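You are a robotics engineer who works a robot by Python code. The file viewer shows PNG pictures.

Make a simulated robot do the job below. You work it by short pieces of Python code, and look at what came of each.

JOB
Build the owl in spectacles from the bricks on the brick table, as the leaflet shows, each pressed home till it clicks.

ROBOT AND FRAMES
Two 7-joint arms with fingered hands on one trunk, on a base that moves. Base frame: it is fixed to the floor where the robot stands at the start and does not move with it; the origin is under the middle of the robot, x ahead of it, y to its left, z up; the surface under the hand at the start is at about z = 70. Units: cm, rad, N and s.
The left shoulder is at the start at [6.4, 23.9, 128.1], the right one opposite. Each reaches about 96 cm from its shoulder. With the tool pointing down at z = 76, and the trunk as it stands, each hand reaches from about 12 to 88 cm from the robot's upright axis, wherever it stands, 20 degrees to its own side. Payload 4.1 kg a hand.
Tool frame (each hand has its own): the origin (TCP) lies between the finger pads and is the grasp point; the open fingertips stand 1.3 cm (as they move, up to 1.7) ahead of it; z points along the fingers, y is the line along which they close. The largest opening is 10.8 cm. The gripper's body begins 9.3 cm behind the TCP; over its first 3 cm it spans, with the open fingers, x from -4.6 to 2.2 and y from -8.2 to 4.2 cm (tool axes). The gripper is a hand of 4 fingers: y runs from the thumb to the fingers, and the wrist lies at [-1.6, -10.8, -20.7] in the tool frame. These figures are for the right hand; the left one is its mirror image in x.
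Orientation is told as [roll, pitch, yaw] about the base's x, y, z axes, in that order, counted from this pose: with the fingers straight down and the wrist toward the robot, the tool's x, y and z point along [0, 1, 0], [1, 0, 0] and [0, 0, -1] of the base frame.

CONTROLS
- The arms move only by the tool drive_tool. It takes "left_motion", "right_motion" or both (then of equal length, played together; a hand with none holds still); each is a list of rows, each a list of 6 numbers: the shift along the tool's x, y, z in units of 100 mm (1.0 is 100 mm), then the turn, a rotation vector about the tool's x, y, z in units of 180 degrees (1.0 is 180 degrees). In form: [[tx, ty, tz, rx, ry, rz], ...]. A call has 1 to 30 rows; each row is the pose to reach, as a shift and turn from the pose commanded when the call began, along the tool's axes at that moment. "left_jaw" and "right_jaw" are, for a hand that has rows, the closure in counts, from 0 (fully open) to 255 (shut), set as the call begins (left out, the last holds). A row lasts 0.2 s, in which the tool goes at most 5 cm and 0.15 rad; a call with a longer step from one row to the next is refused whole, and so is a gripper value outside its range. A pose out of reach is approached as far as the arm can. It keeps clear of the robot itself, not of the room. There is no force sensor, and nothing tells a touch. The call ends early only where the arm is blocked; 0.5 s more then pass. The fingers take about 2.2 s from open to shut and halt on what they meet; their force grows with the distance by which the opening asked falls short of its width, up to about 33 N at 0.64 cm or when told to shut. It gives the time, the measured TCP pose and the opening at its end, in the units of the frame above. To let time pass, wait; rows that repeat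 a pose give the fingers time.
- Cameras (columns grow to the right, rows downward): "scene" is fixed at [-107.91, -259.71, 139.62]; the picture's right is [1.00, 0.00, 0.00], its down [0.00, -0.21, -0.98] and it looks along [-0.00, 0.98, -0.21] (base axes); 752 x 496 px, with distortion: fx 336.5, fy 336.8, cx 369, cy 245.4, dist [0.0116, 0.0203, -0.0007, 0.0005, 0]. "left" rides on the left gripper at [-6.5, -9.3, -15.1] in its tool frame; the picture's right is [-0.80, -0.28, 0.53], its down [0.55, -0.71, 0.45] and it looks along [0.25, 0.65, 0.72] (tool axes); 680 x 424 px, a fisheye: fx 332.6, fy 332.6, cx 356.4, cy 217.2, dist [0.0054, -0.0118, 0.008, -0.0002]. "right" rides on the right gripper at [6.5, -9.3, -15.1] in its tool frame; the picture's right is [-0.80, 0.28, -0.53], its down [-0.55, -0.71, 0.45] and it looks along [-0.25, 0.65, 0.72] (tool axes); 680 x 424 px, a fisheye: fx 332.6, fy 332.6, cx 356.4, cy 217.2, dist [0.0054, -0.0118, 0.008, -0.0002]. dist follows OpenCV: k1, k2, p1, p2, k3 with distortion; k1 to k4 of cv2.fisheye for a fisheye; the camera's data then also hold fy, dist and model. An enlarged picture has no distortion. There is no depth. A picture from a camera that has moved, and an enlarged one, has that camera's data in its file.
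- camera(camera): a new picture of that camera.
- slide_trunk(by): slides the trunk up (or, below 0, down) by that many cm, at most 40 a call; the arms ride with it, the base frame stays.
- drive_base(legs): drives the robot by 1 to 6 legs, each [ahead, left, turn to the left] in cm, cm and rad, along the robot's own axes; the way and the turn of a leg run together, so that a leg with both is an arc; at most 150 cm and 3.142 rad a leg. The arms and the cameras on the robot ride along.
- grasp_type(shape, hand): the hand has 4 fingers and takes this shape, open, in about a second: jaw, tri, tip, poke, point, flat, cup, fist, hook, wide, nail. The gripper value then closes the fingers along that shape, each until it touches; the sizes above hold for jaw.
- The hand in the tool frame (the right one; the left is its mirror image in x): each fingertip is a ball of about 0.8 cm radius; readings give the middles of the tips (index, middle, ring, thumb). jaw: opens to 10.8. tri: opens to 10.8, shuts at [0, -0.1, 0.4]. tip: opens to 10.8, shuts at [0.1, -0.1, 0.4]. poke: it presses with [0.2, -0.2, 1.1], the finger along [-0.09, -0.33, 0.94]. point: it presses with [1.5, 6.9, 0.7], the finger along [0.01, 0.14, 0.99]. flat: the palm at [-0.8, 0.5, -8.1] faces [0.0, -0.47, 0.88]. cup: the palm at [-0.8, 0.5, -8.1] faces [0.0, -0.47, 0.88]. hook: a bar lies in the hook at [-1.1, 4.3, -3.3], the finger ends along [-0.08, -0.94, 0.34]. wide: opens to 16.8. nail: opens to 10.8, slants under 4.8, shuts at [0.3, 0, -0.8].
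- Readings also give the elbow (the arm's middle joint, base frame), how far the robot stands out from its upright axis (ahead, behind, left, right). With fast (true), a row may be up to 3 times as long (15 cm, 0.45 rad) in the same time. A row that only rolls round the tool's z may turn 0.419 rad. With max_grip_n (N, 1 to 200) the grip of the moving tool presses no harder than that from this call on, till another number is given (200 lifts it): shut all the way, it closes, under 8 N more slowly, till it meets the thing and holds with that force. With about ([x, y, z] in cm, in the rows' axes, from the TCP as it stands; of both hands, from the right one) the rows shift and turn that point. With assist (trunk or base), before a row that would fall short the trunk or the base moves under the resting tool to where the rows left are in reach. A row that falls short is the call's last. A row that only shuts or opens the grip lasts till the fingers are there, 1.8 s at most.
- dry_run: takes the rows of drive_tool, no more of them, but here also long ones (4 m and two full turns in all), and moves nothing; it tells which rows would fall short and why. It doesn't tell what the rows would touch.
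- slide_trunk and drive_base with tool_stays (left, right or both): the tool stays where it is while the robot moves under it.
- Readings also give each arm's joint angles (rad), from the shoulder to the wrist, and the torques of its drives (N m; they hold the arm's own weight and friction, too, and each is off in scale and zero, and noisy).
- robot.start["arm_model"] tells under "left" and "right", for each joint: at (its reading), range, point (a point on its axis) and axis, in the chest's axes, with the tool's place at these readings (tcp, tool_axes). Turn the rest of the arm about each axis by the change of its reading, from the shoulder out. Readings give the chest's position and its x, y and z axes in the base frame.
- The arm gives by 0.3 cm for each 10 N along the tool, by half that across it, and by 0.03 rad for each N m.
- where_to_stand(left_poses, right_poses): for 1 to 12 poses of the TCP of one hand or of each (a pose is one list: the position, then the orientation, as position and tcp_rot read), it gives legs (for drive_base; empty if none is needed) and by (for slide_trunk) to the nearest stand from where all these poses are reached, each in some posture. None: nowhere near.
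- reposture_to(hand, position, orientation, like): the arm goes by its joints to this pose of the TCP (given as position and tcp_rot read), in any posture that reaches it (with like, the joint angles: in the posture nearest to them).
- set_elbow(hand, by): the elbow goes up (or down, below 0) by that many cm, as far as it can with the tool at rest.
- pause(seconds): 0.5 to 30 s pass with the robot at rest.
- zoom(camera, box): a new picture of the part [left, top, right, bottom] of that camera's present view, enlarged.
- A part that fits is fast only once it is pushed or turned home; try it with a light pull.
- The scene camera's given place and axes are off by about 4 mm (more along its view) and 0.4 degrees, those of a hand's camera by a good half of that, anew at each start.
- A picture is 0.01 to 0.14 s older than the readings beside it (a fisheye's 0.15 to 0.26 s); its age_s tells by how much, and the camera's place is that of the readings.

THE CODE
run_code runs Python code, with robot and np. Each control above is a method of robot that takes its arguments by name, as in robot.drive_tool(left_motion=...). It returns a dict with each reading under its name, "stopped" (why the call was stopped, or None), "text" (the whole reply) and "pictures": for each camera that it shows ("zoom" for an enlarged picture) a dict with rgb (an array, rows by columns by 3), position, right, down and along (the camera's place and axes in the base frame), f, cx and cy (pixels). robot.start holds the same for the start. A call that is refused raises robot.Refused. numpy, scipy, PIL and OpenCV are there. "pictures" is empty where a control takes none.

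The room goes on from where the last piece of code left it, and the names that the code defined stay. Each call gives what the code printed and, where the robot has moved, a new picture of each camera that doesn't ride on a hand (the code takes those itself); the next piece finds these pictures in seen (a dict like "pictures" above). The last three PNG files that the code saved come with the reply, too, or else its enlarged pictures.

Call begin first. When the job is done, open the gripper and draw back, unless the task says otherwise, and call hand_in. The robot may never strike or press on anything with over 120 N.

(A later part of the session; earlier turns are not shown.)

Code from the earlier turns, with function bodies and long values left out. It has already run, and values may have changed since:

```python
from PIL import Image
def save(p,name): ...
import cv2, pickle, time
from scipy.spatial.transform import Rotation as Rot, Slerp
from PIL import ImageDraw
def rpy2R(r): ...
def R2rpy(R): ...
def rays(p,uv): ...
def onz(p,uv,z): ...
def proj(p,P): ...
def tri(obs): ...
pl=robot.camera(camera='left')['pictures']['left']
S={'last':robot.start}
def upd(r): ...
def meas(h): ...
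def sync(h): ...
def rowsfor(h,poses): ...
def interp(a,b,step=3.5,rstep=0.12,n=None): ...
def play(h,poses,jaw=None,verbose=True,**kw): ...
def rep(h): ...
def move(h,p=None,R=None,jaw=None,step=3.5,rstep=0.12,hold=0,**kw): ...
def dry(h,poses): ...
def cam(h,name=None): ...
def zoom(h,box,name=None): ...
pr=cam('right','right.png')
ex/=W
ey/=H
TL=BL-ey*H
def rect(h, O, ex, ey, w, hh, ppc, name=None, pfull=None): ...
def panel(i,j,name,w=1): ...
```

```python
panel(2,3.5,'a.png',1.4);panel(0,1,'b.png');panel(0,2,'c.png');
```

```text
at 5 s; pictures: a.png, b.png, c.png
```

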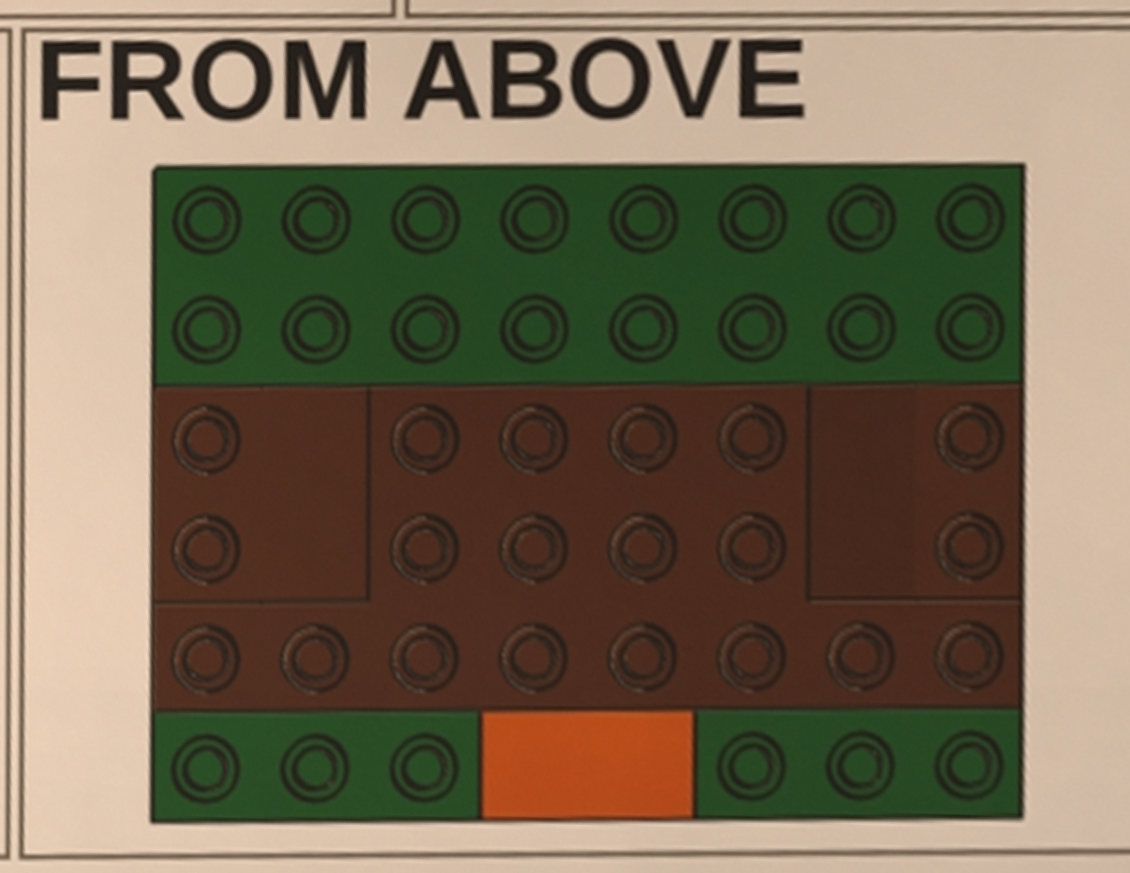

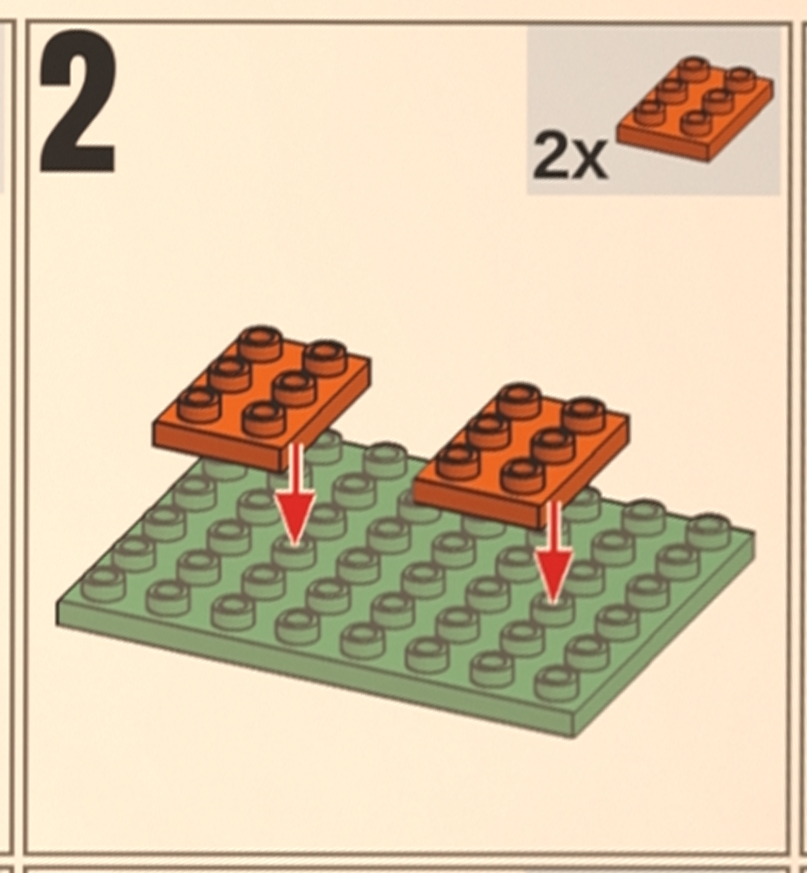

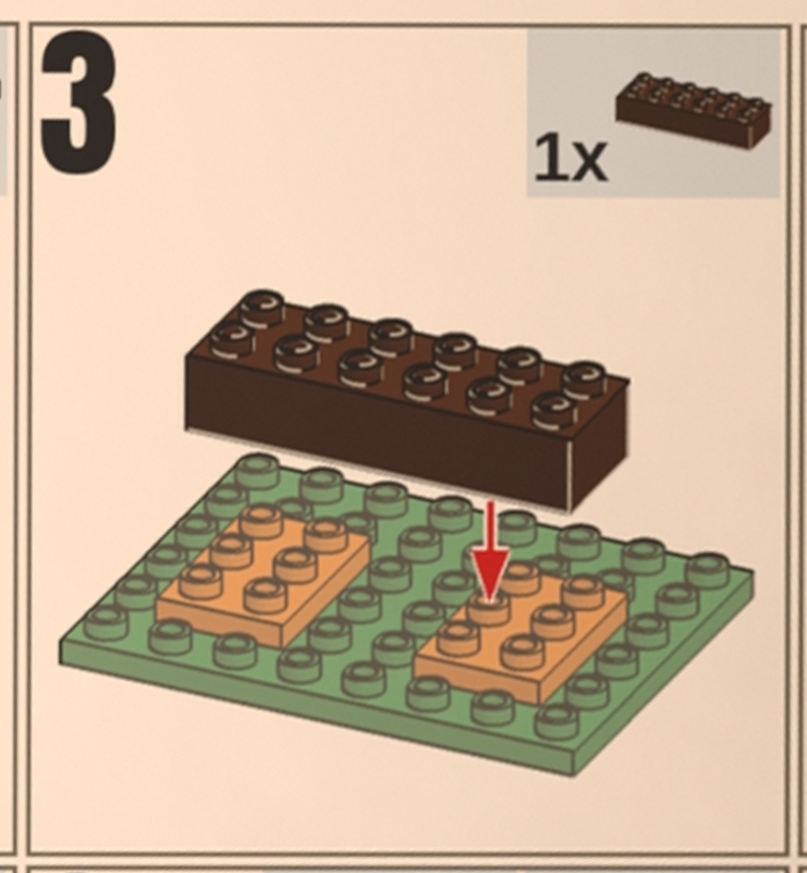

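```python
views=[pl]
r=move('right',[52,-38,95],[0,0,-0.3]); views.append(cam('right','a.png'))
r=move('right',[50,-20,95],[0,0,-0.1]); views.append(cam('right','b.png'))
r=move('left',[44,48,95],[0,0,0.5]); views.append(cam('left','c.png'))
```

```text
right t 6.2 pos [ 51.77 -38.21  95.15] rpy [ 0.001 -0.004 -0.306] w 10.78 err [-0.23 -0.21  0.15] [-0.    -0.004 -0.006]
right t 8.5 pos [ 49.82 -20.02  95.16] rpy [-0.002 -0.003 -0.106] w 10.78 err [-0.18 -0.02  0.16] [-0.002 -0.003 -0.006]
left t 10.5 pos [44.03 47.78 95.13] rpy [0.004 0.002 0.5  ] w 10.76 err [ 0.03 -0.22  0.13] [ 0.003  0.004 -0.   ]
at 11 s; pictures: scene, a.png, b.png, c.png
```

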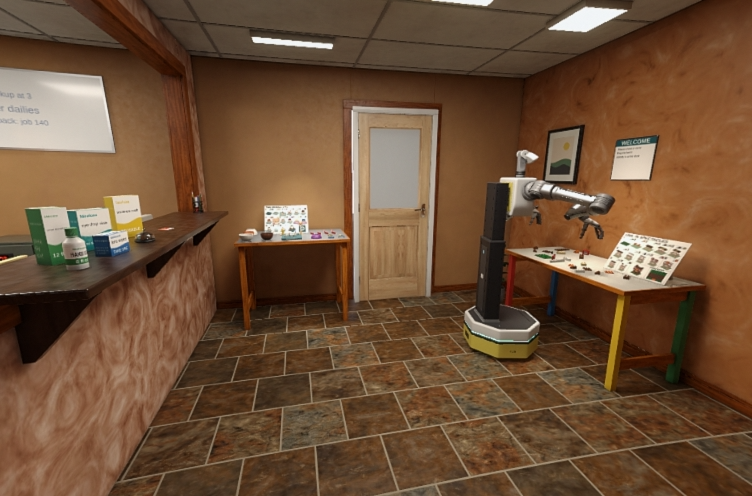

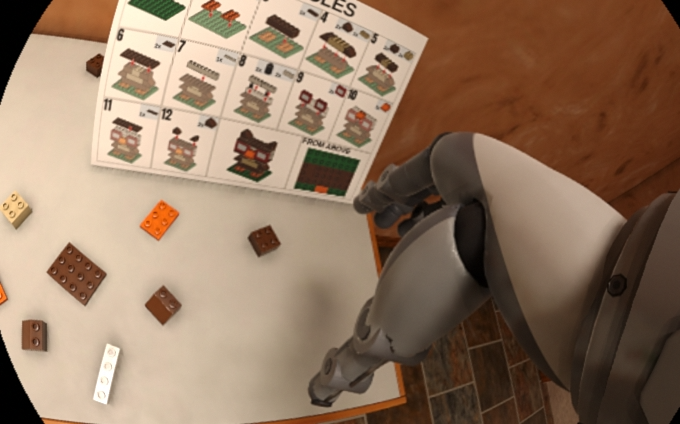

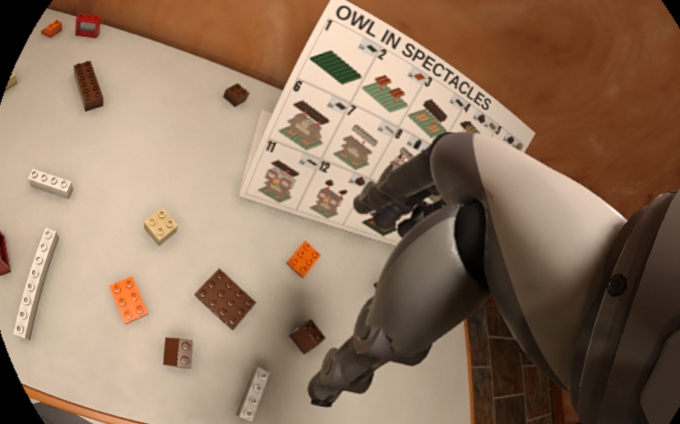

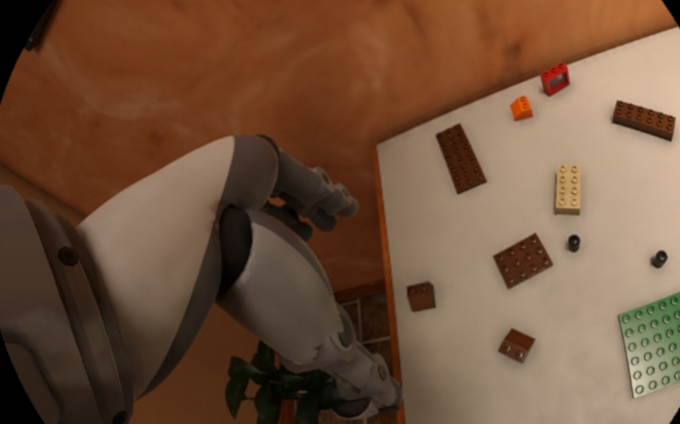

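```python
def ortho(p,x0,x1,y0,y1,z,ppc):
    # image: up = +x, left = +y
    xs=x1-(np.arange(int((x1-x0)*ppc))+.5)/ppc; ys=y1-(np.arange(int((y1-y0)*ppc))+.5)/ppc
    Y,X=np.meshgrid(ys,xs)
    P=np.c_[X.ravel(),Y.ravel(),np.full(X.size,z)]
    m=proj(p,P).astype(np.float32).reshape(X.shape+(2,))
    return cv2.remap(p['rgb'],m[...,0],m[...,1],cv2.INTER_CUBIC),m
def grid(im,x0,x1,y0,y1,ppc,d=10):
    I=Image.fromarray(im); D=ImageDraw.Draw(I)
    for x in np.arange(np.ceil(x0/d)*d,x1,d):
        D.line([(0,(x1-x)*ppc),(I.width,(x1-x)*ppc)],fill=(0,0,255),width=1); D.text((2,(x1-x)*ppc),'%g'%x,fill=(0,0,255))
    for y in np.arange(np.ceil(y0/d)*d,y1,d):
        D.line([((y1-y)*ppc,0),((y1-y)*ppc,I.height)],fill=(0,0,255),width=1); D.text(((y1-y)*ppc+2,2),'%g'%y,fill=(0,0,255))
    return I
bx=(20,100,-60,66); ppc=11
o=[ortho(v,*bx,71,ppc)[0] for v in views]
Y=66-(np.arange(o[0].shape[1])+.5)/ppc
out=o[1].copy(); out[:,Y>-24]=o[2][:,Y>-24]; out[:,Y>12]=o[0][:,Y>12]; out[:,Y>33]=o[3][:,Y>33]
grid(out,*bx,ppc).save('a.png')
```

```text
at 11 s; pictures: a.png
```

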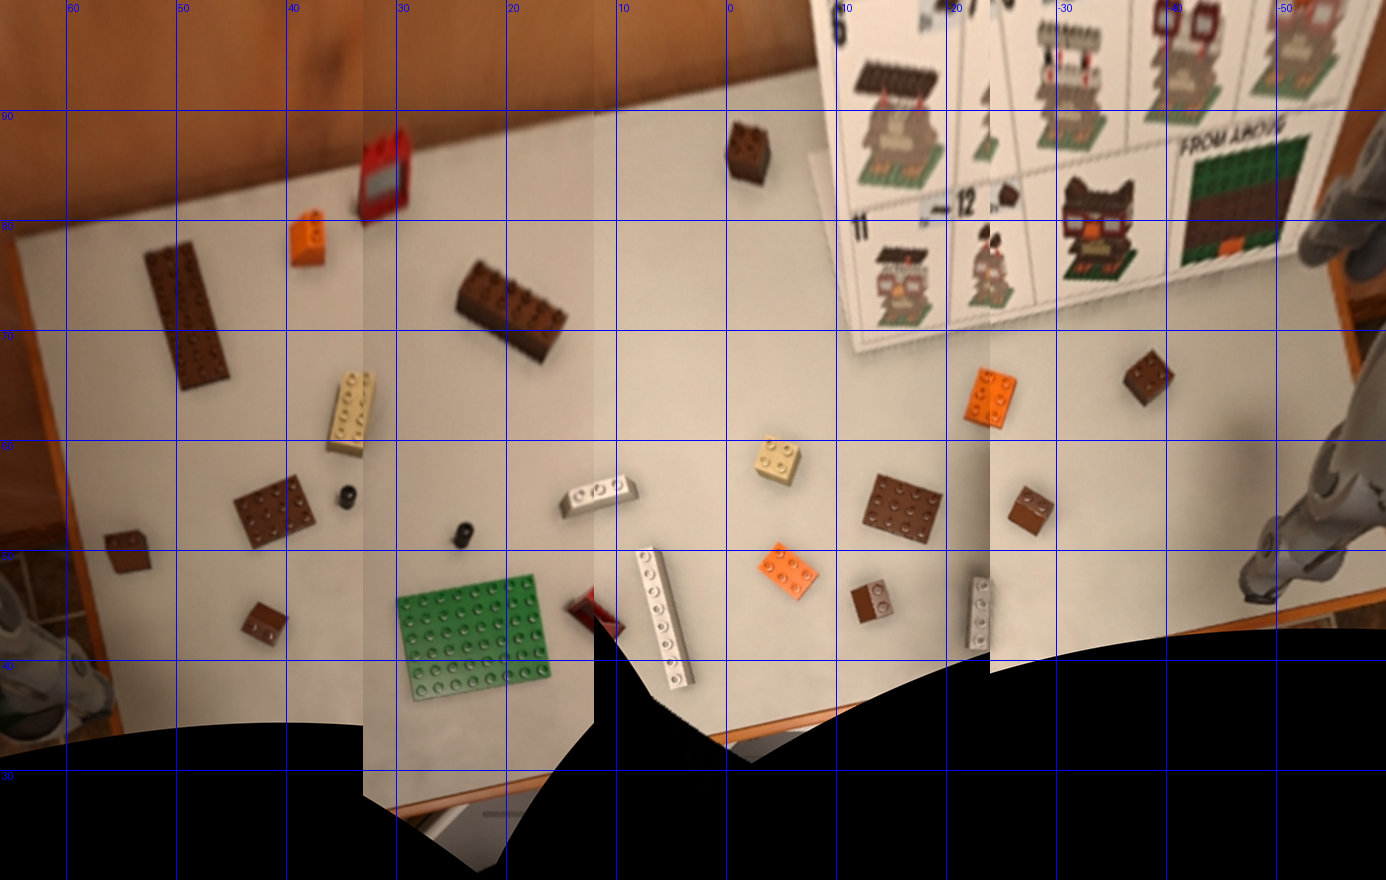

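```python
r=move('left',[40,36,96],[0,0,0.0])
r=move('right',[45,-25,96],[0,0,0.0])
r=upd(robot.drive_base(legs=[[-4,12,0.175]])); print(r['text']); sync('left');sync('right')
```

```text
left t 15.1 pos [40.41 36.72 95.94] rpy [ 0.003 -0.002  0.032] w 10.76 err [ 0.41  0.72 -0.06] [ 0.003 -0.002  0.032]
right t 17.3 pos [ 44.84 -25.02  96.19] rpy [ 0.002 -0.002 -0.001] w 10.78 err [-0.16 -0.02  0.19] [ 0.002 -0.002 -0.001]
clock: 19.1
left_position: [28.29, 54.52, 95.84]
left_tcp_rot: [-0.001, 0.004, 0.207]
left_width: 10.76
left_shape: jaw
left_fingertips: [[-0.92, 6.07, 0.4], [0.95, 6.17, 0.38], [2.8, 6.19, -0.06], [0.7, -6.1, 0.17]]
left_joint angles: [1.541, 1.728, -2.545, 2.517, -0.159, -0.827, 1.983]
left_joint torques: [9.59, 2.95, 4.86, 3.51, -0.78, -0.39, -0.06]
left_elbow: [0.88, 73.55, 138.38]
right_position: [43.54, -5.46, 96.16]
right_tcp_rot: [-0.004, 0.0, 0.174]
right_width: 10.78
right_shape: jaw
right_fingertips: [[0.87, 6.04, 0.42], [-1.09, 6.2, 0.39], [-2.84, 6.18, 0.0], [-0.69, -6.11, 0.2]]
right_joint angles: [0.077, 0.099, -0.173, 2.515, -0.028, -1.934, 0.208]
right_joint torques: [13.18, 1.81, 0.61, 6.11, -0.6, 0.75, -0.1]
right_elbow: [12.35, -13.12, 89.99]
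trunk travel left (down, up): [-78.7, 15.3]
robot x, y, heading: [-5.15, 11.5, 0.177]
stands out: [53.1, 28.9, 68.4, 33.1]
chest position: [-4.72, 11.64, 128.03]
chest axes: [[0.9848, 0.1739, -0.0023], [-0.1739, 0.9848, -0.0011], [0.0021, 0.0015, 1.0]]
at 19 s; pictures: scene
```

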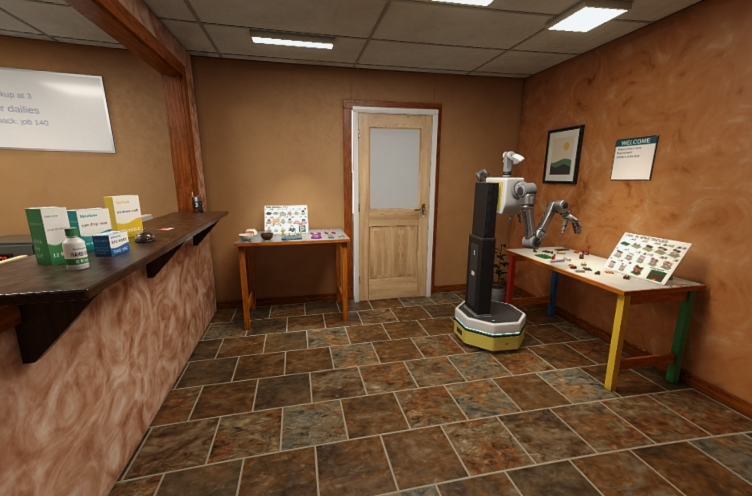

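```python
r=upd(robot.slide_trunk(by=10,tool_stays='both')); sync('left');sync('right')
def st():
    r=S['last']
    for h in ('left','right'): print(h,np.array(r[h+'_position']),np.array(r[h+'_tcp_rot']),'q',np.array(r[h+'_joint angles']),'elb',r[h+'_elbow'],'w',r[h+'_width'])
    print('chest',r['chest position'],r['robot x, y, heading'])
st()
r=move('left',[42,38,88],[0,0,0.175]); st()
p=cam('left','a.png')
```

```text
left [28.25 54.53 95.79] [-0.001  0.002  0.207] q [ 1.272  1.471 -2.487  2.292 -0.417 -0.883  2.316] elb [8.61, 73.49, 142.44] w 10.76
right [43.51 -5.4  95.95] [-0.004  0.     0.174] q [-0.134  0.077 -0.211  2.332 -0.07  -1.553  0.175] elb [4.29, -13.56, 99.66] w 10.78
chest [-4.77, 11.59, 137.73] [-5.14, 11.48, 0.177]
left t 23.2 pos [42.14 38.01 87.97] rpy [0.004 0.002 0.173] w 10.76 err [ 0.14  0.01 -0.03] [ 0.004  0.003 -0.002]
left [42.14 38.01 87.97] [0.004 0.002 0.173] q [ 1.084  0.89  -2.054  2.035  0.03  -1.119  2.155] elb [23.7, 63.93, 128.69] w 10.76
right [43.58 -5.51 96.25] [-0.004 -0.002  0.174] q [-0.143  0.075 -0.211  2.327 -0.072 -1.539  0.173] elb [4.13, -13.59, 99.77] w 10.78
chest [-4.66, 11.62, 138.31] [-5.13, 11.48, 0.177]
at 23 s; pictures: scene, a.png
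```

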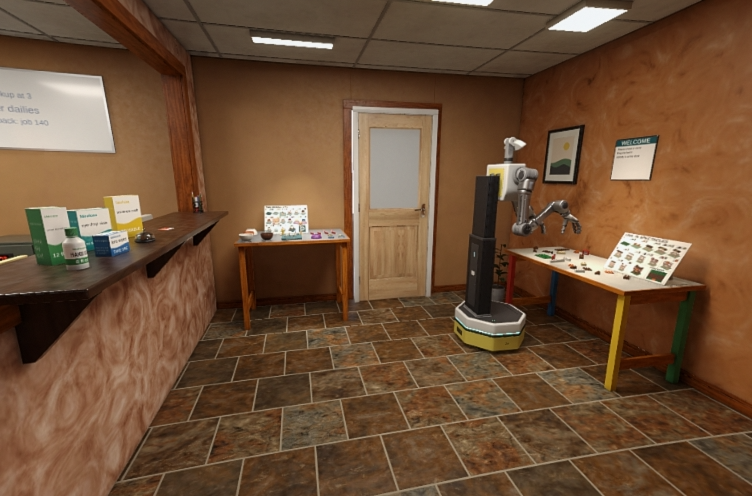

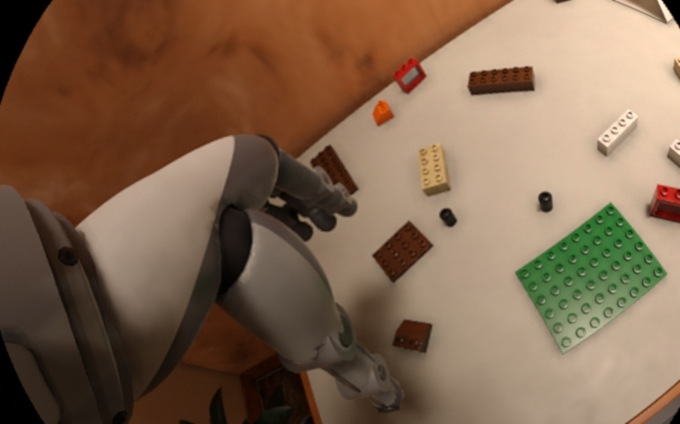

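```python
r=move('left',[39,31,80],[0,0,0.175]); st()
p=cam('left','a.png')
def zoomat(h,P,name=None,pad=4,pfull=None,minw=0):
    if pfull is None: pfull=cam(h)
    uv=proj(pfull,P); lo=uv.min(0)-pad; hi=uv.max(0)+pad
    c=(lo+hi)/2; w=np.maximum(hi-lo,minw)/2; lo=c-w; hi=c+w
    Hh,Ww=pfull['rgb'].shape[:2]
    lo=np.maximum(lo,0); hi=np.minimum(hi,[Ww,Hh])
    return zoom(h,[lo[0],lo[1],hi[0],hi[1]],name)
PC=np.array([[48.0,17.2,70.5],[38.6,15.6,70.5],[36.5,28,70.5],[45.8,29.8,70.5]])
z=zoomat('left',PC,'b.png',pfull=p); print({k:v for k,v in z.items() if k!='rgb'},z['rgb'].shape)
print({k:v for k,v in p.items() if k!='rgb'})
z=zoomat('left',[[42,23,70.6]],'c.png',pfull=p,minw=60); print({k:v for k,v in z.items() if k!='rgb'},z['rgb'].shape)
```

```text
left t 24.6 pos [39.08 30.91 79.9 ] rpy [0.006 0.002 0.174] w 10.76 err [ 0.08 -0.09 -0.1 ] [ 0.006  0.003 -0.001]
left [39.08 30.91 79.9 ] [0.006 0.002 0.174] q [ 0.946  0.654 -2.065  1.871 -0.024 -1.222  2.229] elb [25.0, 57.83, 120.18] w 10.76
right [43.63 -5.55 96.22] [-0.002  0.     0.174] q [-0.138  0.075 -0.211  2.334 -0.072 -1.55   0.173] elb [4.09, -13.73, 99.93] w 10.78
chest [-4.68, 11.52, 138.04] [-5.13, 11.48, 0.177]
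{'position': array([31.22, 22.94, 95.1 ]), 'right': array([-0.142, -0.833, -0.535]), 'down': array([-0.79 ,  0.421, -0.446]), 'along': array([ 0.596,  0.359, -0.718]), 'f': 799.8, 'cx': -140.6, 'cy': 227.7, 'age_s': 0.222} (680, 680, 3)
{'position': array([31.22, 22.94, 95.1 ]), 'right': array([-0.142, -0.833, -0.535]), 'down': array([-0.79 ,  0.421, -0.446]), 'along': array([ 0.596,  0.359, -0.718]), 'f': 332.6, 'cx': 356.4, 'cy': 217.2, 'fy': 332.6, 'dist': array([ 0.005, -0.012,  0.008, -0.   ]), 'model': 'fisheye', 'age_s': 0.222}
{'position': array([31.22, 22.94, 95.1 ]), 'right': array([-0.142, -0.833, -0.535]), 'down': array([-0.79 ,  0.421, -0.446]), 'along': array([ 0.596,  0.359, -0.718]), 'f': 2536.7, 'cx': -896.0, 'cy': 76.4, 'age_s': 0.222} (680, 680, 3)
at 25 s; pictures: scene, a.png, b.png, c.png
```

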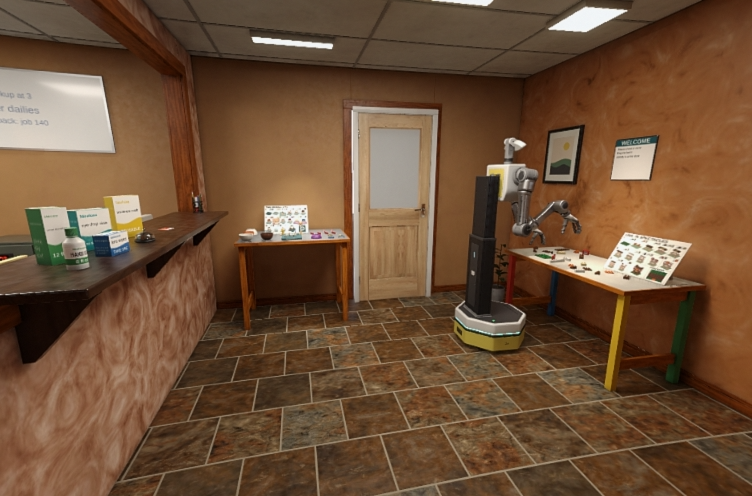

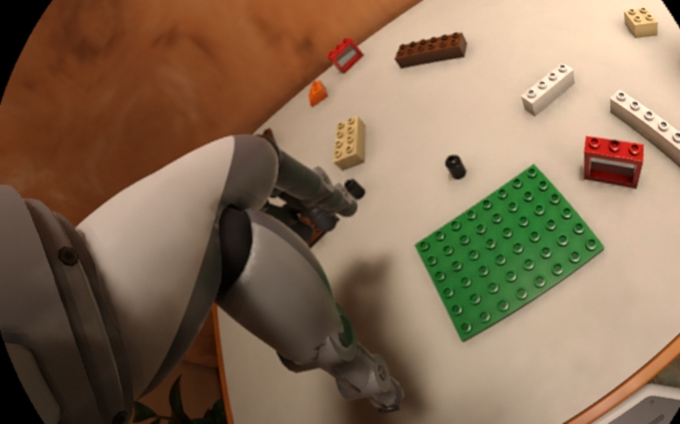

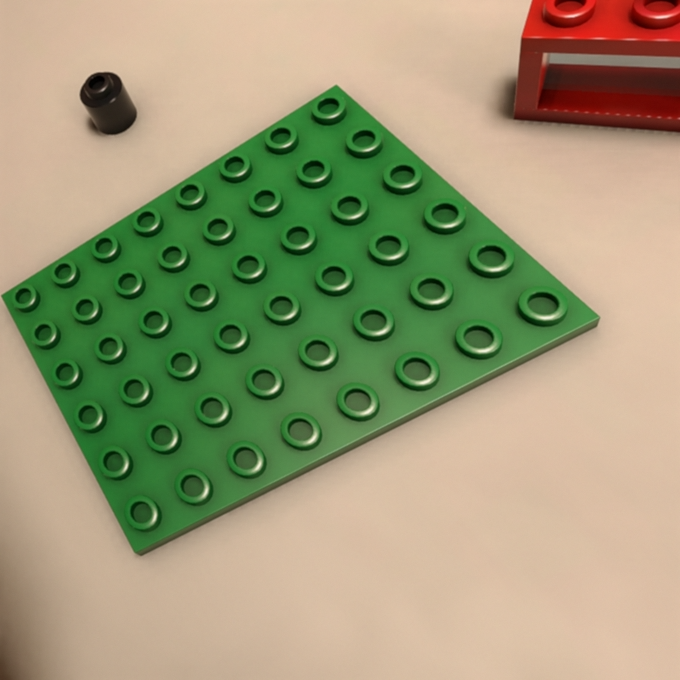

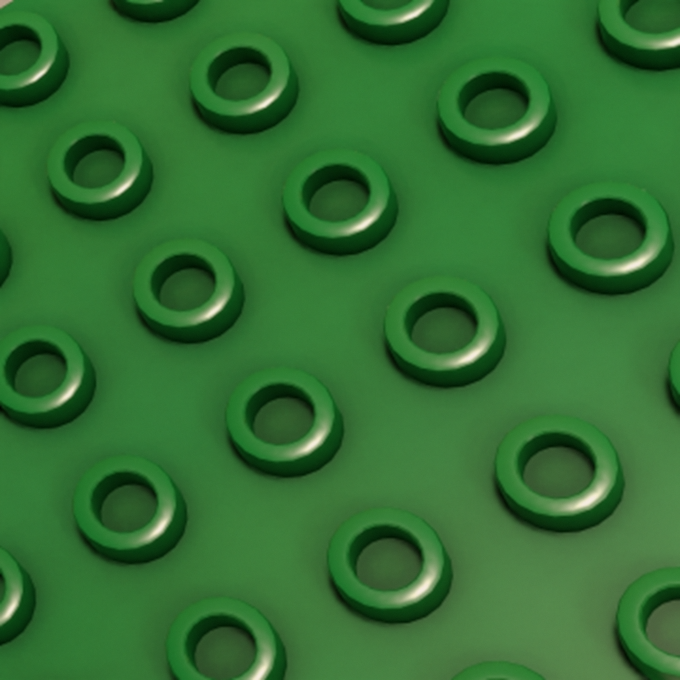

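```python
lib=r'''
from scipy.spatial import ConvexHull
from scipy.ndimage import map_coordinates
from scipy.optimize import least_squares
DIM=dict(P=1.6,PL=0.64,SR=0.48,SI=0.28,SH=0.32,G=0.02,LIP=0.36)
def T_(R=np.eye(3),p=(0,0,0)):
    T=np.eye(4);T[:3,:3]=R;T[:3,3]=p;return T
def Rz(a): return Rot.from_rotvec([0,0,a]).as_matrix()
def Tz(x,y,z,a): return T_(Rz(a),(x,y,z))
def ap(T,X): return np.asarray(X,float)@T[:3,:3].T+T[:3,3]
inv=np.linalg.inv
def dT(v): return T_(Rot.from_rotvec(v[3:6]).as_matrix(),v[:3])
def vT(T): return np.r_[T[:3,3],Rot.from_matrix(T[:3,:3]).as_rotvec()]
def pT(T): return np.r_[T[:3,3],Rot.from_matrix(T[:3,:3]).as_euler('xyz')]
class Part:
    # local frame: origin bottom centre; nx studs along x, ny along y; slope falls toward -x
    def __init__(s,kind,nx,ny,h):
        s.kind,s.nx,s.ny,s.h=kind,nx,ny,h
        P,G=DIM['P'],DIM['G']; a=nx*P/2-G; b=ny*P/2-G; H=h*DIM['PL']; s.a,s.b,s.H=a,b,H
        s.studs=[((i-(nx-1)/2)*P,(j-(ny-1)/2)*P) for i in range(nx) for j in range(ny)]
        if kind=='slope':
            prof=[(-a,0),(a,0),(a,H),(0,H),(-a,DIM['LIP'])]; s.studs=[q for q in s.studs if q[0]>0]
        else: prof=[(-a,0),(a,0),(a,H),(-a,H)]
        n=len(prof); s.V=np.array([(x,y,z) for y in (-b,b) for x,z in prof])
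        N=[]
        for i in range(n):
            d=np.subtract(prof[(i+1)%n],prof[i]); v=np.array([d[1],0,-d[0]]); N.append(v/np.linalg.norm(v))
        N+= [np.array([0,-1.,0]),np.array([0,1.,0])]
        s.N=np.array(N); s.D=(s.V@s.N.T).max(0)
        s.E=[]
        for i in range(n):
            j=(i+1)%n
            s.E+= [(i,j,i,n),(n+i,n+j,i,n+1),(j,n+j,i,j)]
        s.studs=np.array(s.studs)
    def samples(s,c,ds=0.2,studs=True):
        X=[];Tn=[];K=[]
        if s.kind=='round':
            r=s.a; az=np.arctan2(c[1],c[0]); al=np.arccos(min(1,r/np.hypot(c[0],c[1])))
            for t in np.linspace(0,2*np.pi,28,endpoint=False):
                e=np.array([np.cos(t),np.sin(t),0]); tt=np.array([-e[1],e[0],0])
                if np.cos(t-az)<np.cos(al): X.append(e*r+[0,0,s.H]);Tn.append(tt);K.append(0)
                else: X.append(e*r);Tn.append(tt);K.append(0); X.append(e*r+[0,0,s.H]);Tn.append(tt);K.append(1)
            for sg in (-1,1):
                for z in np.arange(.15,s.H,.15): X.append([r*np.cos(az+sg*al),r*np.sin(az+sg*al),z]);Tn.append([0,0,1]);K.append(0)
        else:
            fr=(s.N@c-s.D)>0
            for i,j,f,g in s.E:
                if fr[f] or fr[g]:
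                    d=s.V[j]-s.V[i]; L=np.linalg.norm(d); n=max(1,int(L/ds))
                    for k in range(n): X.append(s.V[i]+d*(k+.5)/n);Tn.append(d/L);K.append(1 if fr[f] and fr[g] else 0)
        if studs and c[2]>s.H+.5:
            for sx,sy in s.studs:
                az=np.arctan2(c[1]-sy,c[0]-sx)
                for t in np.linspace(0,2*np.pi,12,endpoint=False)+az+np.pi/12:
                    e=np.array([np.cos(t),np.sin(t),0]); tt=np.array([-e[1],e[0],0]); o=np.array([sx,sy,s.H])
                    if np.cos(t-az)<0:
                        X.append(o+e*DIM['SI']+[0,0,DIM['SH']]);Tn.append(tt);K.append(2)
                        X.append(o+e*DIM.get('ST',DIM['SR'])+[0,0,DIM['SH']]);Tn.append(tt);K.append(3)
                    else:
                        X.append(o+e*DIM['SI']+[0,0,DIM['SH']]);Tn.append(tt);K.append(5)
                        X.append(o+e*DIM['SR']);Tn.append(tt);K.append(4)
        return np.array(X,float),np.array(Tn,float),np.array(K)
    def hides(s,X,c,m=0.03,studs=True):
        # X, c local
        d=c-X; nd=d@s.N.T; f=(s.D-m)-X@s.N.T
        with np.errstate(divide='ignore',invalid='ignore'):
            t=f/nd
        t0=np.where(nd<-1e-9,t,-np.inf).max(1); t1=np.where(nd>1e-9,t,np.inf).min(1)
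        hid=(np.maximum(t0,0)<np.minimum(t1,1))&~((np.abs(nd)<=1e-9)&(f<0)).any(1)
        if studs:
            with np.errstate(divide='ignore',invalid='ignore'):
                ta=(s.H-X[:,2])/d[:,2]; tb=(s.H+DIM['SH']-0.02-X[:,2])/d[:,2]
            lo=np.maximum(np.minimum(ta,tb),0); hi=np.minimum(np.maximum(ta,tb),1); ok=lo<hi
            for q in s.studs:
                w=X[:,:2]-q; tt=np.clip(-(w*d[:,:2]).sum(1)/((d[:,:2]**2).sum(1)+1e-9),lo,np.maximum(hi,lo))
                hid|=ok&(np.linalg.norm(w+d[:,:2]*tt[:,None],axis=1)<DIM['SR']-0.04)
        return hid
def camT(p): return T_(Rot.from_matrix(np.array([p['right'],p['down'],p['along']]).T).as_matrix(),p['position'])
def setcam(p,T):
    q=dict(p); q['right'],q['down'],q['along']=T[:3,0],T[:3,1],T[:3,2]; q['position']=T[:3,3]; return q
def caps_hide(X,c,caps):
    hid=np.zeros(len(X),bool); d=X-c; L=np.linalg.norm(d,axis=1); d=d/L[:,None]
    for o,r in caps:
        w=o-c; t=np.clip(d@w,0,L); hid|=np.linalg.norm(d*t[:,None]-w,axis=1)<r
    return hid
def visible(p,items,occ=(),ds=0.2,kinds=None,caps=()):
    # items/occ: lists of (Part, T world). returns world points, tangents, kinds
    c=np.array(p['position']); Xs=[];Ts=[];Ks=[]
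    for P,T in items:
        X,Tn,K=P.samples(ap(inv(T),c),ds); Xs.append(ap(T,X));Ts.append(Tn@T[:3,:3].T);Ks.append(K)
    X,Tn,K=np.concatenate(Xs),np.concatenate(Ts),np.concatenate(Ks)
    uv=proj(p,X); H,W=p['rgb'].shape[:2]
    ok=(uv[:,0]>4)&(uv[:,0]<W-5)&(uv[:,1]>4)&(uv[:,1]<H-5)&((X-c)@p['along']>0)
    if kinds is not None: ok&=np.isin(K,kinds)
    X,Tn,K=X[ok],Tn[ok],K[ok]
    for P,T in list(items)+list(occ):
        if len(X)==0: break
        Ti=inv(T); Xl=ap(Ti,X)
        if P.kind=='round':
            h=P.hides(Xl,ap(Ti,c),m=0.25)&~(np.hypot(Xl[:,0],Xl[:,1])<P.a+.01)
        else: h=P.hides(Xl,ap(Ti,c))
        X,Tn,K=X[~h],Tn[~h],K[~h]
    caps=list(caps)+list(p.get('caps',[]))
    if len(caps) and len(X):
        h=caps_hide(X,c,caps); X,Tn,K=X[~h],Tn[~h],K[~h]
    return X,Tn,K
def grads(p,sig):
    G=p.setdefault('_g',{})
    if sig not in G:
        im=np.log(p['rgb'].astype(np.float32)+25); im=cv2.GaussianBlur(im,(0,0),sig)
        G[sig]=(cv2.Sobel(im,cv2.CV_32F,1,0,ksize=3)/8*sig,cv2.Sobel(im,cv2.CV_32F,0,1,ksize=3)/8*sig)
    return G[sig]
def samp(im,uv):
    sh=uv.shape[:-1]; m=uv.reshape(-1,2).astype(np.float32); n=len(m); k=(-n)%1000
    m=np.r_[m,np.zeros((k,2),np.float32)].reshape(-1,1000,2)
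    o=cv2.remap(im,m[...,0].copy(),m[...,1].copy(),cv2.INTER_LINEAR).reshape(-1,im.shape[2])[:n]
    return o.reshape(sh+(-1,))
def normals(p,X,Tn):
    u=proj(p,X); t=proj(p,X+Tn*.01)-u; t/=np.linalg.norm(t,axis=1)[:,None]+1e-12
    return u,np.c_[-t[:,1],t[:,0]]
def estr(p,uv,n,sig):
    gx,gy=grads(p,sig); a=samp(gx,uv); b=samp(gy,uv)
    gn=np.linalg.norm(a*n[...,0:1]+b*n[...,1:2],axis=-1); gt=np.linalg.norm(-a*n[...,1:2]+b*n[...,0:1],axis=-1)
    return np.maximum(gn-0.7*gt,0)
def ppcm(p,X): 
    c=X.mean(0); return np.linalg.norm(proj(p,c+p['right']*.1)-proj(p,c))*10
def match(p,X,Tn,rng,sig=1.2,thr=0.012):
    u,n=normals(p,X,Tn); k=ppcm(p,X); Rg=max(2.5,rng*k); s=np.arange(-Rg,Rg+.01,0.5)
    g=estr(p,u[:,None]+n[:,None]*s[None,:,None],n[:,None],sig)
    pk=np.zeros_like(g); pk[:,1:-1]=np.where((g[:,1:-1]>=g[:,:-2])&(g[:,1:-1]>g[:,2:]),g[:,1:-1],0)
    i=np.argmax(np.sqrt(pk)*np.exp(-.5*(s/Rg*1.3)**2),1); ar=np.arange(len(i)); gm=pk[ar,i]
    i=np.clip(i,1,len(s)-2); a,b,c=g[ar,i-1],g[ar,i],g[ar,i+1]
    off=s[i]+np.clip(0.5*(a-c)/(a-2*b+c-1e-12),-.5,.5)*.5
    w=np.clip(gm/0.05,0,1)*(gm>thr)
    return u+n*off[:,None],n,w,k
KW=np.array([1,1,1,.5,.5,.5])
def fit(views,items,T,free=(0,1,2,3,4,5),occ=(),rngs=(.25,.15,.1,.06,.05),prior=None,kinds=None,Tp=None,ds=0.2,verbose=False):
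    # items: (Part, T in the object's frame); T: object pose. increments in the object's frame
    T=T.copy(); free=list(free); Tp=T.copy() if Tp is None else Tp
    for rng in rngs:
        data=[]
        for p in views:
            X,Tn,K=visible(p,[(P,T@L) for P,L in items],occ,ds,kinds)
            if len(X)<5: continue
            q,n,w,k=match(p,X,Tn,rng); data.append((p,ap(inv(T),X),q,n,w*KW[K],k,K))
        def mk(v):
            x=np.zeros(6);x[free]=v;return T@dT(x)
        def raw(v):
            Tv=mk(v); return np.concatenate([((proj(p,ap(Tv,X))-q)*n).sum(1)/k for p,X,q,n,w,k,K in data])
        W=np.concatenate([d[4] for d in data]); v=np.zeros(len(free)); sc=max(rng*.3,0.015)
        for it in range(6):
            r=raw(v); J=np.array([(raw(v+e*1e-4)-r)/1e-4 for e in np.eye(len(free))]).T
            w=W/(1+(r/sc)**2)/0.06**2
            A=J.T@(J*w[:,None]); b=J.T@(w*r)
            if prior is not None:
                pw=1/np.array(prior,float)[free]**2; e=vT(inv(Tp)@mk(v))[free]; A=A+np.diag(pw); b=b+pw*e
            v=v-np.linalg.solve(A+1e-6*np.eye(len(v)),b)
        r=raw(v); T=mk(v)
    inl=(np.abs(r)<0.03)&(W>0)
    info=dict(n=len(r),inl=round(float(inl.mean()),2),rms=round(float(np.sqrt(np.mean(r[inl]**2))),4),sd=np.sqrt(np.diag(inv(A+1e-6*np.eye(len(v))))))
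    fit.data=data
    return T,info
def search(views,items,T,steps,occ=(),sig=2.0,kinds=None,maxn=400):
    # steps: list of 6-vectors (object frame increments); best by oriented edge strength
    steps=np.array(steps,float); sc=np.zeros(len(steps)); Rs=Rot.from_rotvec(steps[:,3:]).as_matrix()
    for p in views:
        X,Tn,K=visible(p,[(P,T@L) for P,L in items],occ,0.25,kinds)
        if len(X)<5: continue
        if len(X)>maxn:
            i=np.random.RandomState(0).choice(len(X),maxn,replace=False); X,Tn,K=X[i],Tn[i],K[i]
        Xl=ap(inv(T),X); Tl=Tn@T[:3,:3]
        for a in range(0,len(steps),500):
            R=Rs[a:a+500]; Y=np.einsum('sij,nj->sni',R,Xl)+steps[a:a+500,None,:3]; Yt=np.einsum('sij,nj->sni',R,Tl)
            u,n=normals(p,ap(T,Y.reshape(-1,3)),Yt.reshape(-1,3)@T[:3,:3].T)
            g=estr(p,u,n,sig).reshape(len(R),-1); sc[a:a+500]+=(np.sqrt(np.minimum(g,.15))*KW[K]).sum(1)
    i=np.argmax(sc); return T@dT(steps[i]),sc[i]
def gridsteps(**k):
    ax=[np.arange(-k[n][0],k[n][0]+1e-6,k[n][1]) if n in k else [0.] for n in ('x','y','z','rx','ry','rz')]
    return np.array(np.meshgrid(*ax)).reshape(6,-1).T
def overlay(p,groups,occ=(),gam=0.7,ds=0.2):
    im=((p['rgb']/255.)**gam*255).astype(np.uint8).copy(); cols=[(0,255,255),(255,0,255),(255,255,0),(0,0,255)]
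    for gi,g in enumerate(groups):
        oc=list(occ)+[x for gj,h in enumerate(groups) if gj!=gi for x in h]
        X,Tn,K=visible(p,g,oc,ds)
        if len(X):
            for u in proj(p,X): cv2.circle(im,(int(u[0]*16),int(u[1]*16)),14,cols[gi%4],-1,cv2.LINE_AA,4)
    return im
def show(ims,name='a.png',scale=1):
    H=max(i.shape[0] for i in ims); o=np.concatenate([np.pad(i,((0,H-i.shape[0]),(0,0),(0,0))) for i in ims],1)
    if scale!=1: o=cv2.resize(o,None,fx=scale,fy=scale,interpolation=cv2.INTER_AREA)
    Image.fromarray(o).save(name)
I4=np.eye(4)
'''
open('lib1.py','w').write(lib); exec(lib)
BASE=Part('box',6,8,1)
zb=zoomat('left',PC,pfull=p,pad=8); zc=z
t=time.time()
TB=Tz(42.25,22.7,70.0,0.175)
TB,s=search([zb],[(BASE,I4)],TB,gridsteps(x=(.9,.1),y=(.9,.1),rz=(.04,.01)))
print(pT(TB),s,time.time()-t)
TB,info=fit([zb,zc],[(BASE,I4)],TB); print(pT(TB),info,time.time()-t)
show([overlay(zb,[[(BASE,TB)]]),overlay(zc,[[(BASE,TB)]])])
```

```text
[42.198 22.995 70.     0.     0.     0.165] 87.17407631281066 1.5363562107086182
[42.124 22.983 70.068  0.008 -0.     0.173] {'n': 1800, 'inl': 0.75, 'rms': 0.0158, 'sd': array([0.009, 0.004, 0.019, 0.003, 0.003, 0.001])} 1.9268789291381836
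at 25 s; pictures: a.png
```

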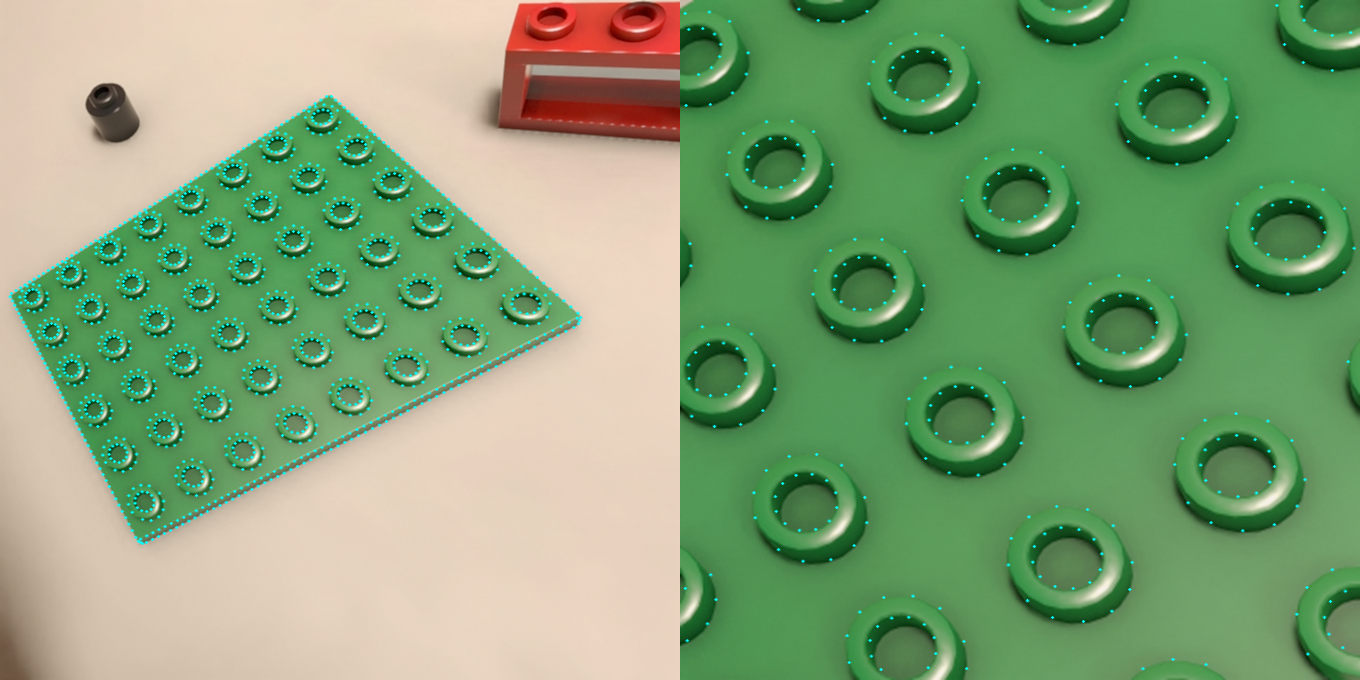

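```python
DIM.update(ST=0.46,SI=0.27)
def toolT(h):
    p,R=meas(h); return T_(R,p)
def corners(items):
    return np.concatenate([ap(T,np.r_[P.V,P.V+[0,0,DIM['SH']]]) for P,T in items])
CAL=[]
def calview(h):
    pf=cam(h); z=zoomat(h,corners([(BASE,TB)]),pfull=pf,pad=8)
    T,s=search([z],[(BASE,I4)],TB,gridsteps(x=(.7,.1),y=(.7,.1)))
    T,info=fit([z],[(BASE,I4)],T); T,info=fit([z],[(BASE,I4)],T,rngs=(.06,.05))
    CAL.append(dict(h=h,z=z,T=T,tool=toolT(h),data=fit.data[0],q=S['last'][h+'_joint angles']))
    print(h,pT(T),info['n'],info['inl'],info['rms'],'mount',pT(inv(toolT(h))@camT(z)))
calview('left')
for P_,E in [([42,30,78.5],[0,0,0.175]),([40,33,86],[0,0,0.175]),([38,31,79],[0,0,-0.35]),([41,31,79],[0,0,0.7]),([40,30,80],[0.3,0,0.3]),([40,32,80],[0,-0.35,0.175]),([38,32,80],[-0.3,0.15,0.]),([36,29,79],[0,0,-0.7])]:
    move('left',P_,E,hold=2); calview('left')
st()
```

```text
left [42.13  22.973 70.055  0.017 -0.004  0.175] 1441 0.66 0.0152 mount [ -6.398  -9.151 -15.22    0.56   -0.56   -2.801]
left t 25.4 pos [42.16 29.83 78.51] rpy [0.006 0.002 0.174] w 10.76 err [ 0.16 -0.17  0.01] [ 0.006  0.003 -0.001]
left [42.021 22.774 70.108 -0.008  0.016  0.169] 1441 0.59 0.0149 mount [ -6.507  -9.282 -15.201   0.56   -0.558  -2.802]
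left t 26.7 pos [40.02 32.99 85.97] rpy [0.004 0.002 0.173] w 10.76 err [ 0.02 -0.01 -0.03] [ 0.004  0.003 -0.002]
left [42.019 22.963 70.189  0.027  0.015  0.175] 1441 0.59 0.0155 mount [ -6.491  -9.246 -15.228   0.559  -0.561  -2.801]
left t 28.2 pos [38.1 31.  79.1] rpy [ 0.001  0.001 -0.35 ] w 10.76 err [0.1 0.  0.1] [ 0.001  0.001 -0.   ]
left [42.37  22.931 70.015  0.006 -0.003  0.178] 1491 0.67 0.015 mount [ -6.422  -9.162 -15.107   0.557  -0.561  -2.802]
left t 30.6 pos [41.07 31.05 79.07] rpy [ 0.    -0.001  0.7  ] w 10.76 err [0.07 0.05 0.07] [ 0.001 -0.001  0.   ]
left [42.147 22.74  70.033  0.008 -0.011  0.173] 1372 0.69 0.0157 mount [ -6.635  -9.26  -15.219   0.557  -0.56   -2.802]
left t 32.8 pos [40.17 30.15 80.23] rpy [ 0.299 -0.002  0.301] w 10.76 err [0.17 0.15 0.23] [-0.    -0.002  0.001]
left [42.076 22.963 70.167 -0.016  0.011  0.171] 1441 0.64 0.0151 mount [ -6.523  -9.287 -15.058   0.554  -0.561  -2.798]
left t 34.4 pos [40.05 32.12 80.11] rpy [ 0.004 -0.346  0.171] w 10.76 err [0.05 0.12 0.11] [ 0.003  0.005 -0.003]
left [42.151 22.744 69.973  0.003 -0.012  0.173] 1441 0.64 0.0148 mount [ -6.614  -9.318 -15.132   0.558  -0.561  -2.801]
left t 36.2 pos [38.01 32.26 80.13] rpy [-0.296  0.145 -0.004] w 10.76 err [0.01 0.26 0.13] [ 0.004 -0.005 -0.005]
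left [41.976 22.991 70.185  0.011  0.014  0.174] 1491 0.63 0.0161 mount [ -6.62   -9.285 -15.17    0.556  -0.559  -2.801]
left t 38.1 pos [36.09 29.16 79.03] rpy [ 0.    -0.002 -0.704] w 10.76 err [0.09 0.16 0.03] [-0.001 -0.002 -0.004]
left [42.258 22.87  69.988  0.01  -0.01   0.169] 1491 0.7 0.0151 mount [ -6.62   -9.094 -15.098   0.557  -0.563  -2.801]
left [36.09 29.16 79.03] [ 0.    -0.002 -0.704] q [ 1.073  0.714 -2.255  1.737 -0.538 -0.562  2.039] elb [26.57, 59.2, 124.87] w 10.76
right [43.56 -5.55 96.04] [-0.002  0.     0.174] q [-0.138  0.075 -0.211  2.334 -0.072 -1.55   0.173] elb [4.23, -13.43, 99.89] w 10.78
chest [-4.58, 11.63, 138.01] [-5.13, 11.48, 0.177]
at 38 s; pictures: scene, 076_zoom.png, 079_zoom.png, 082_zoom.png
```

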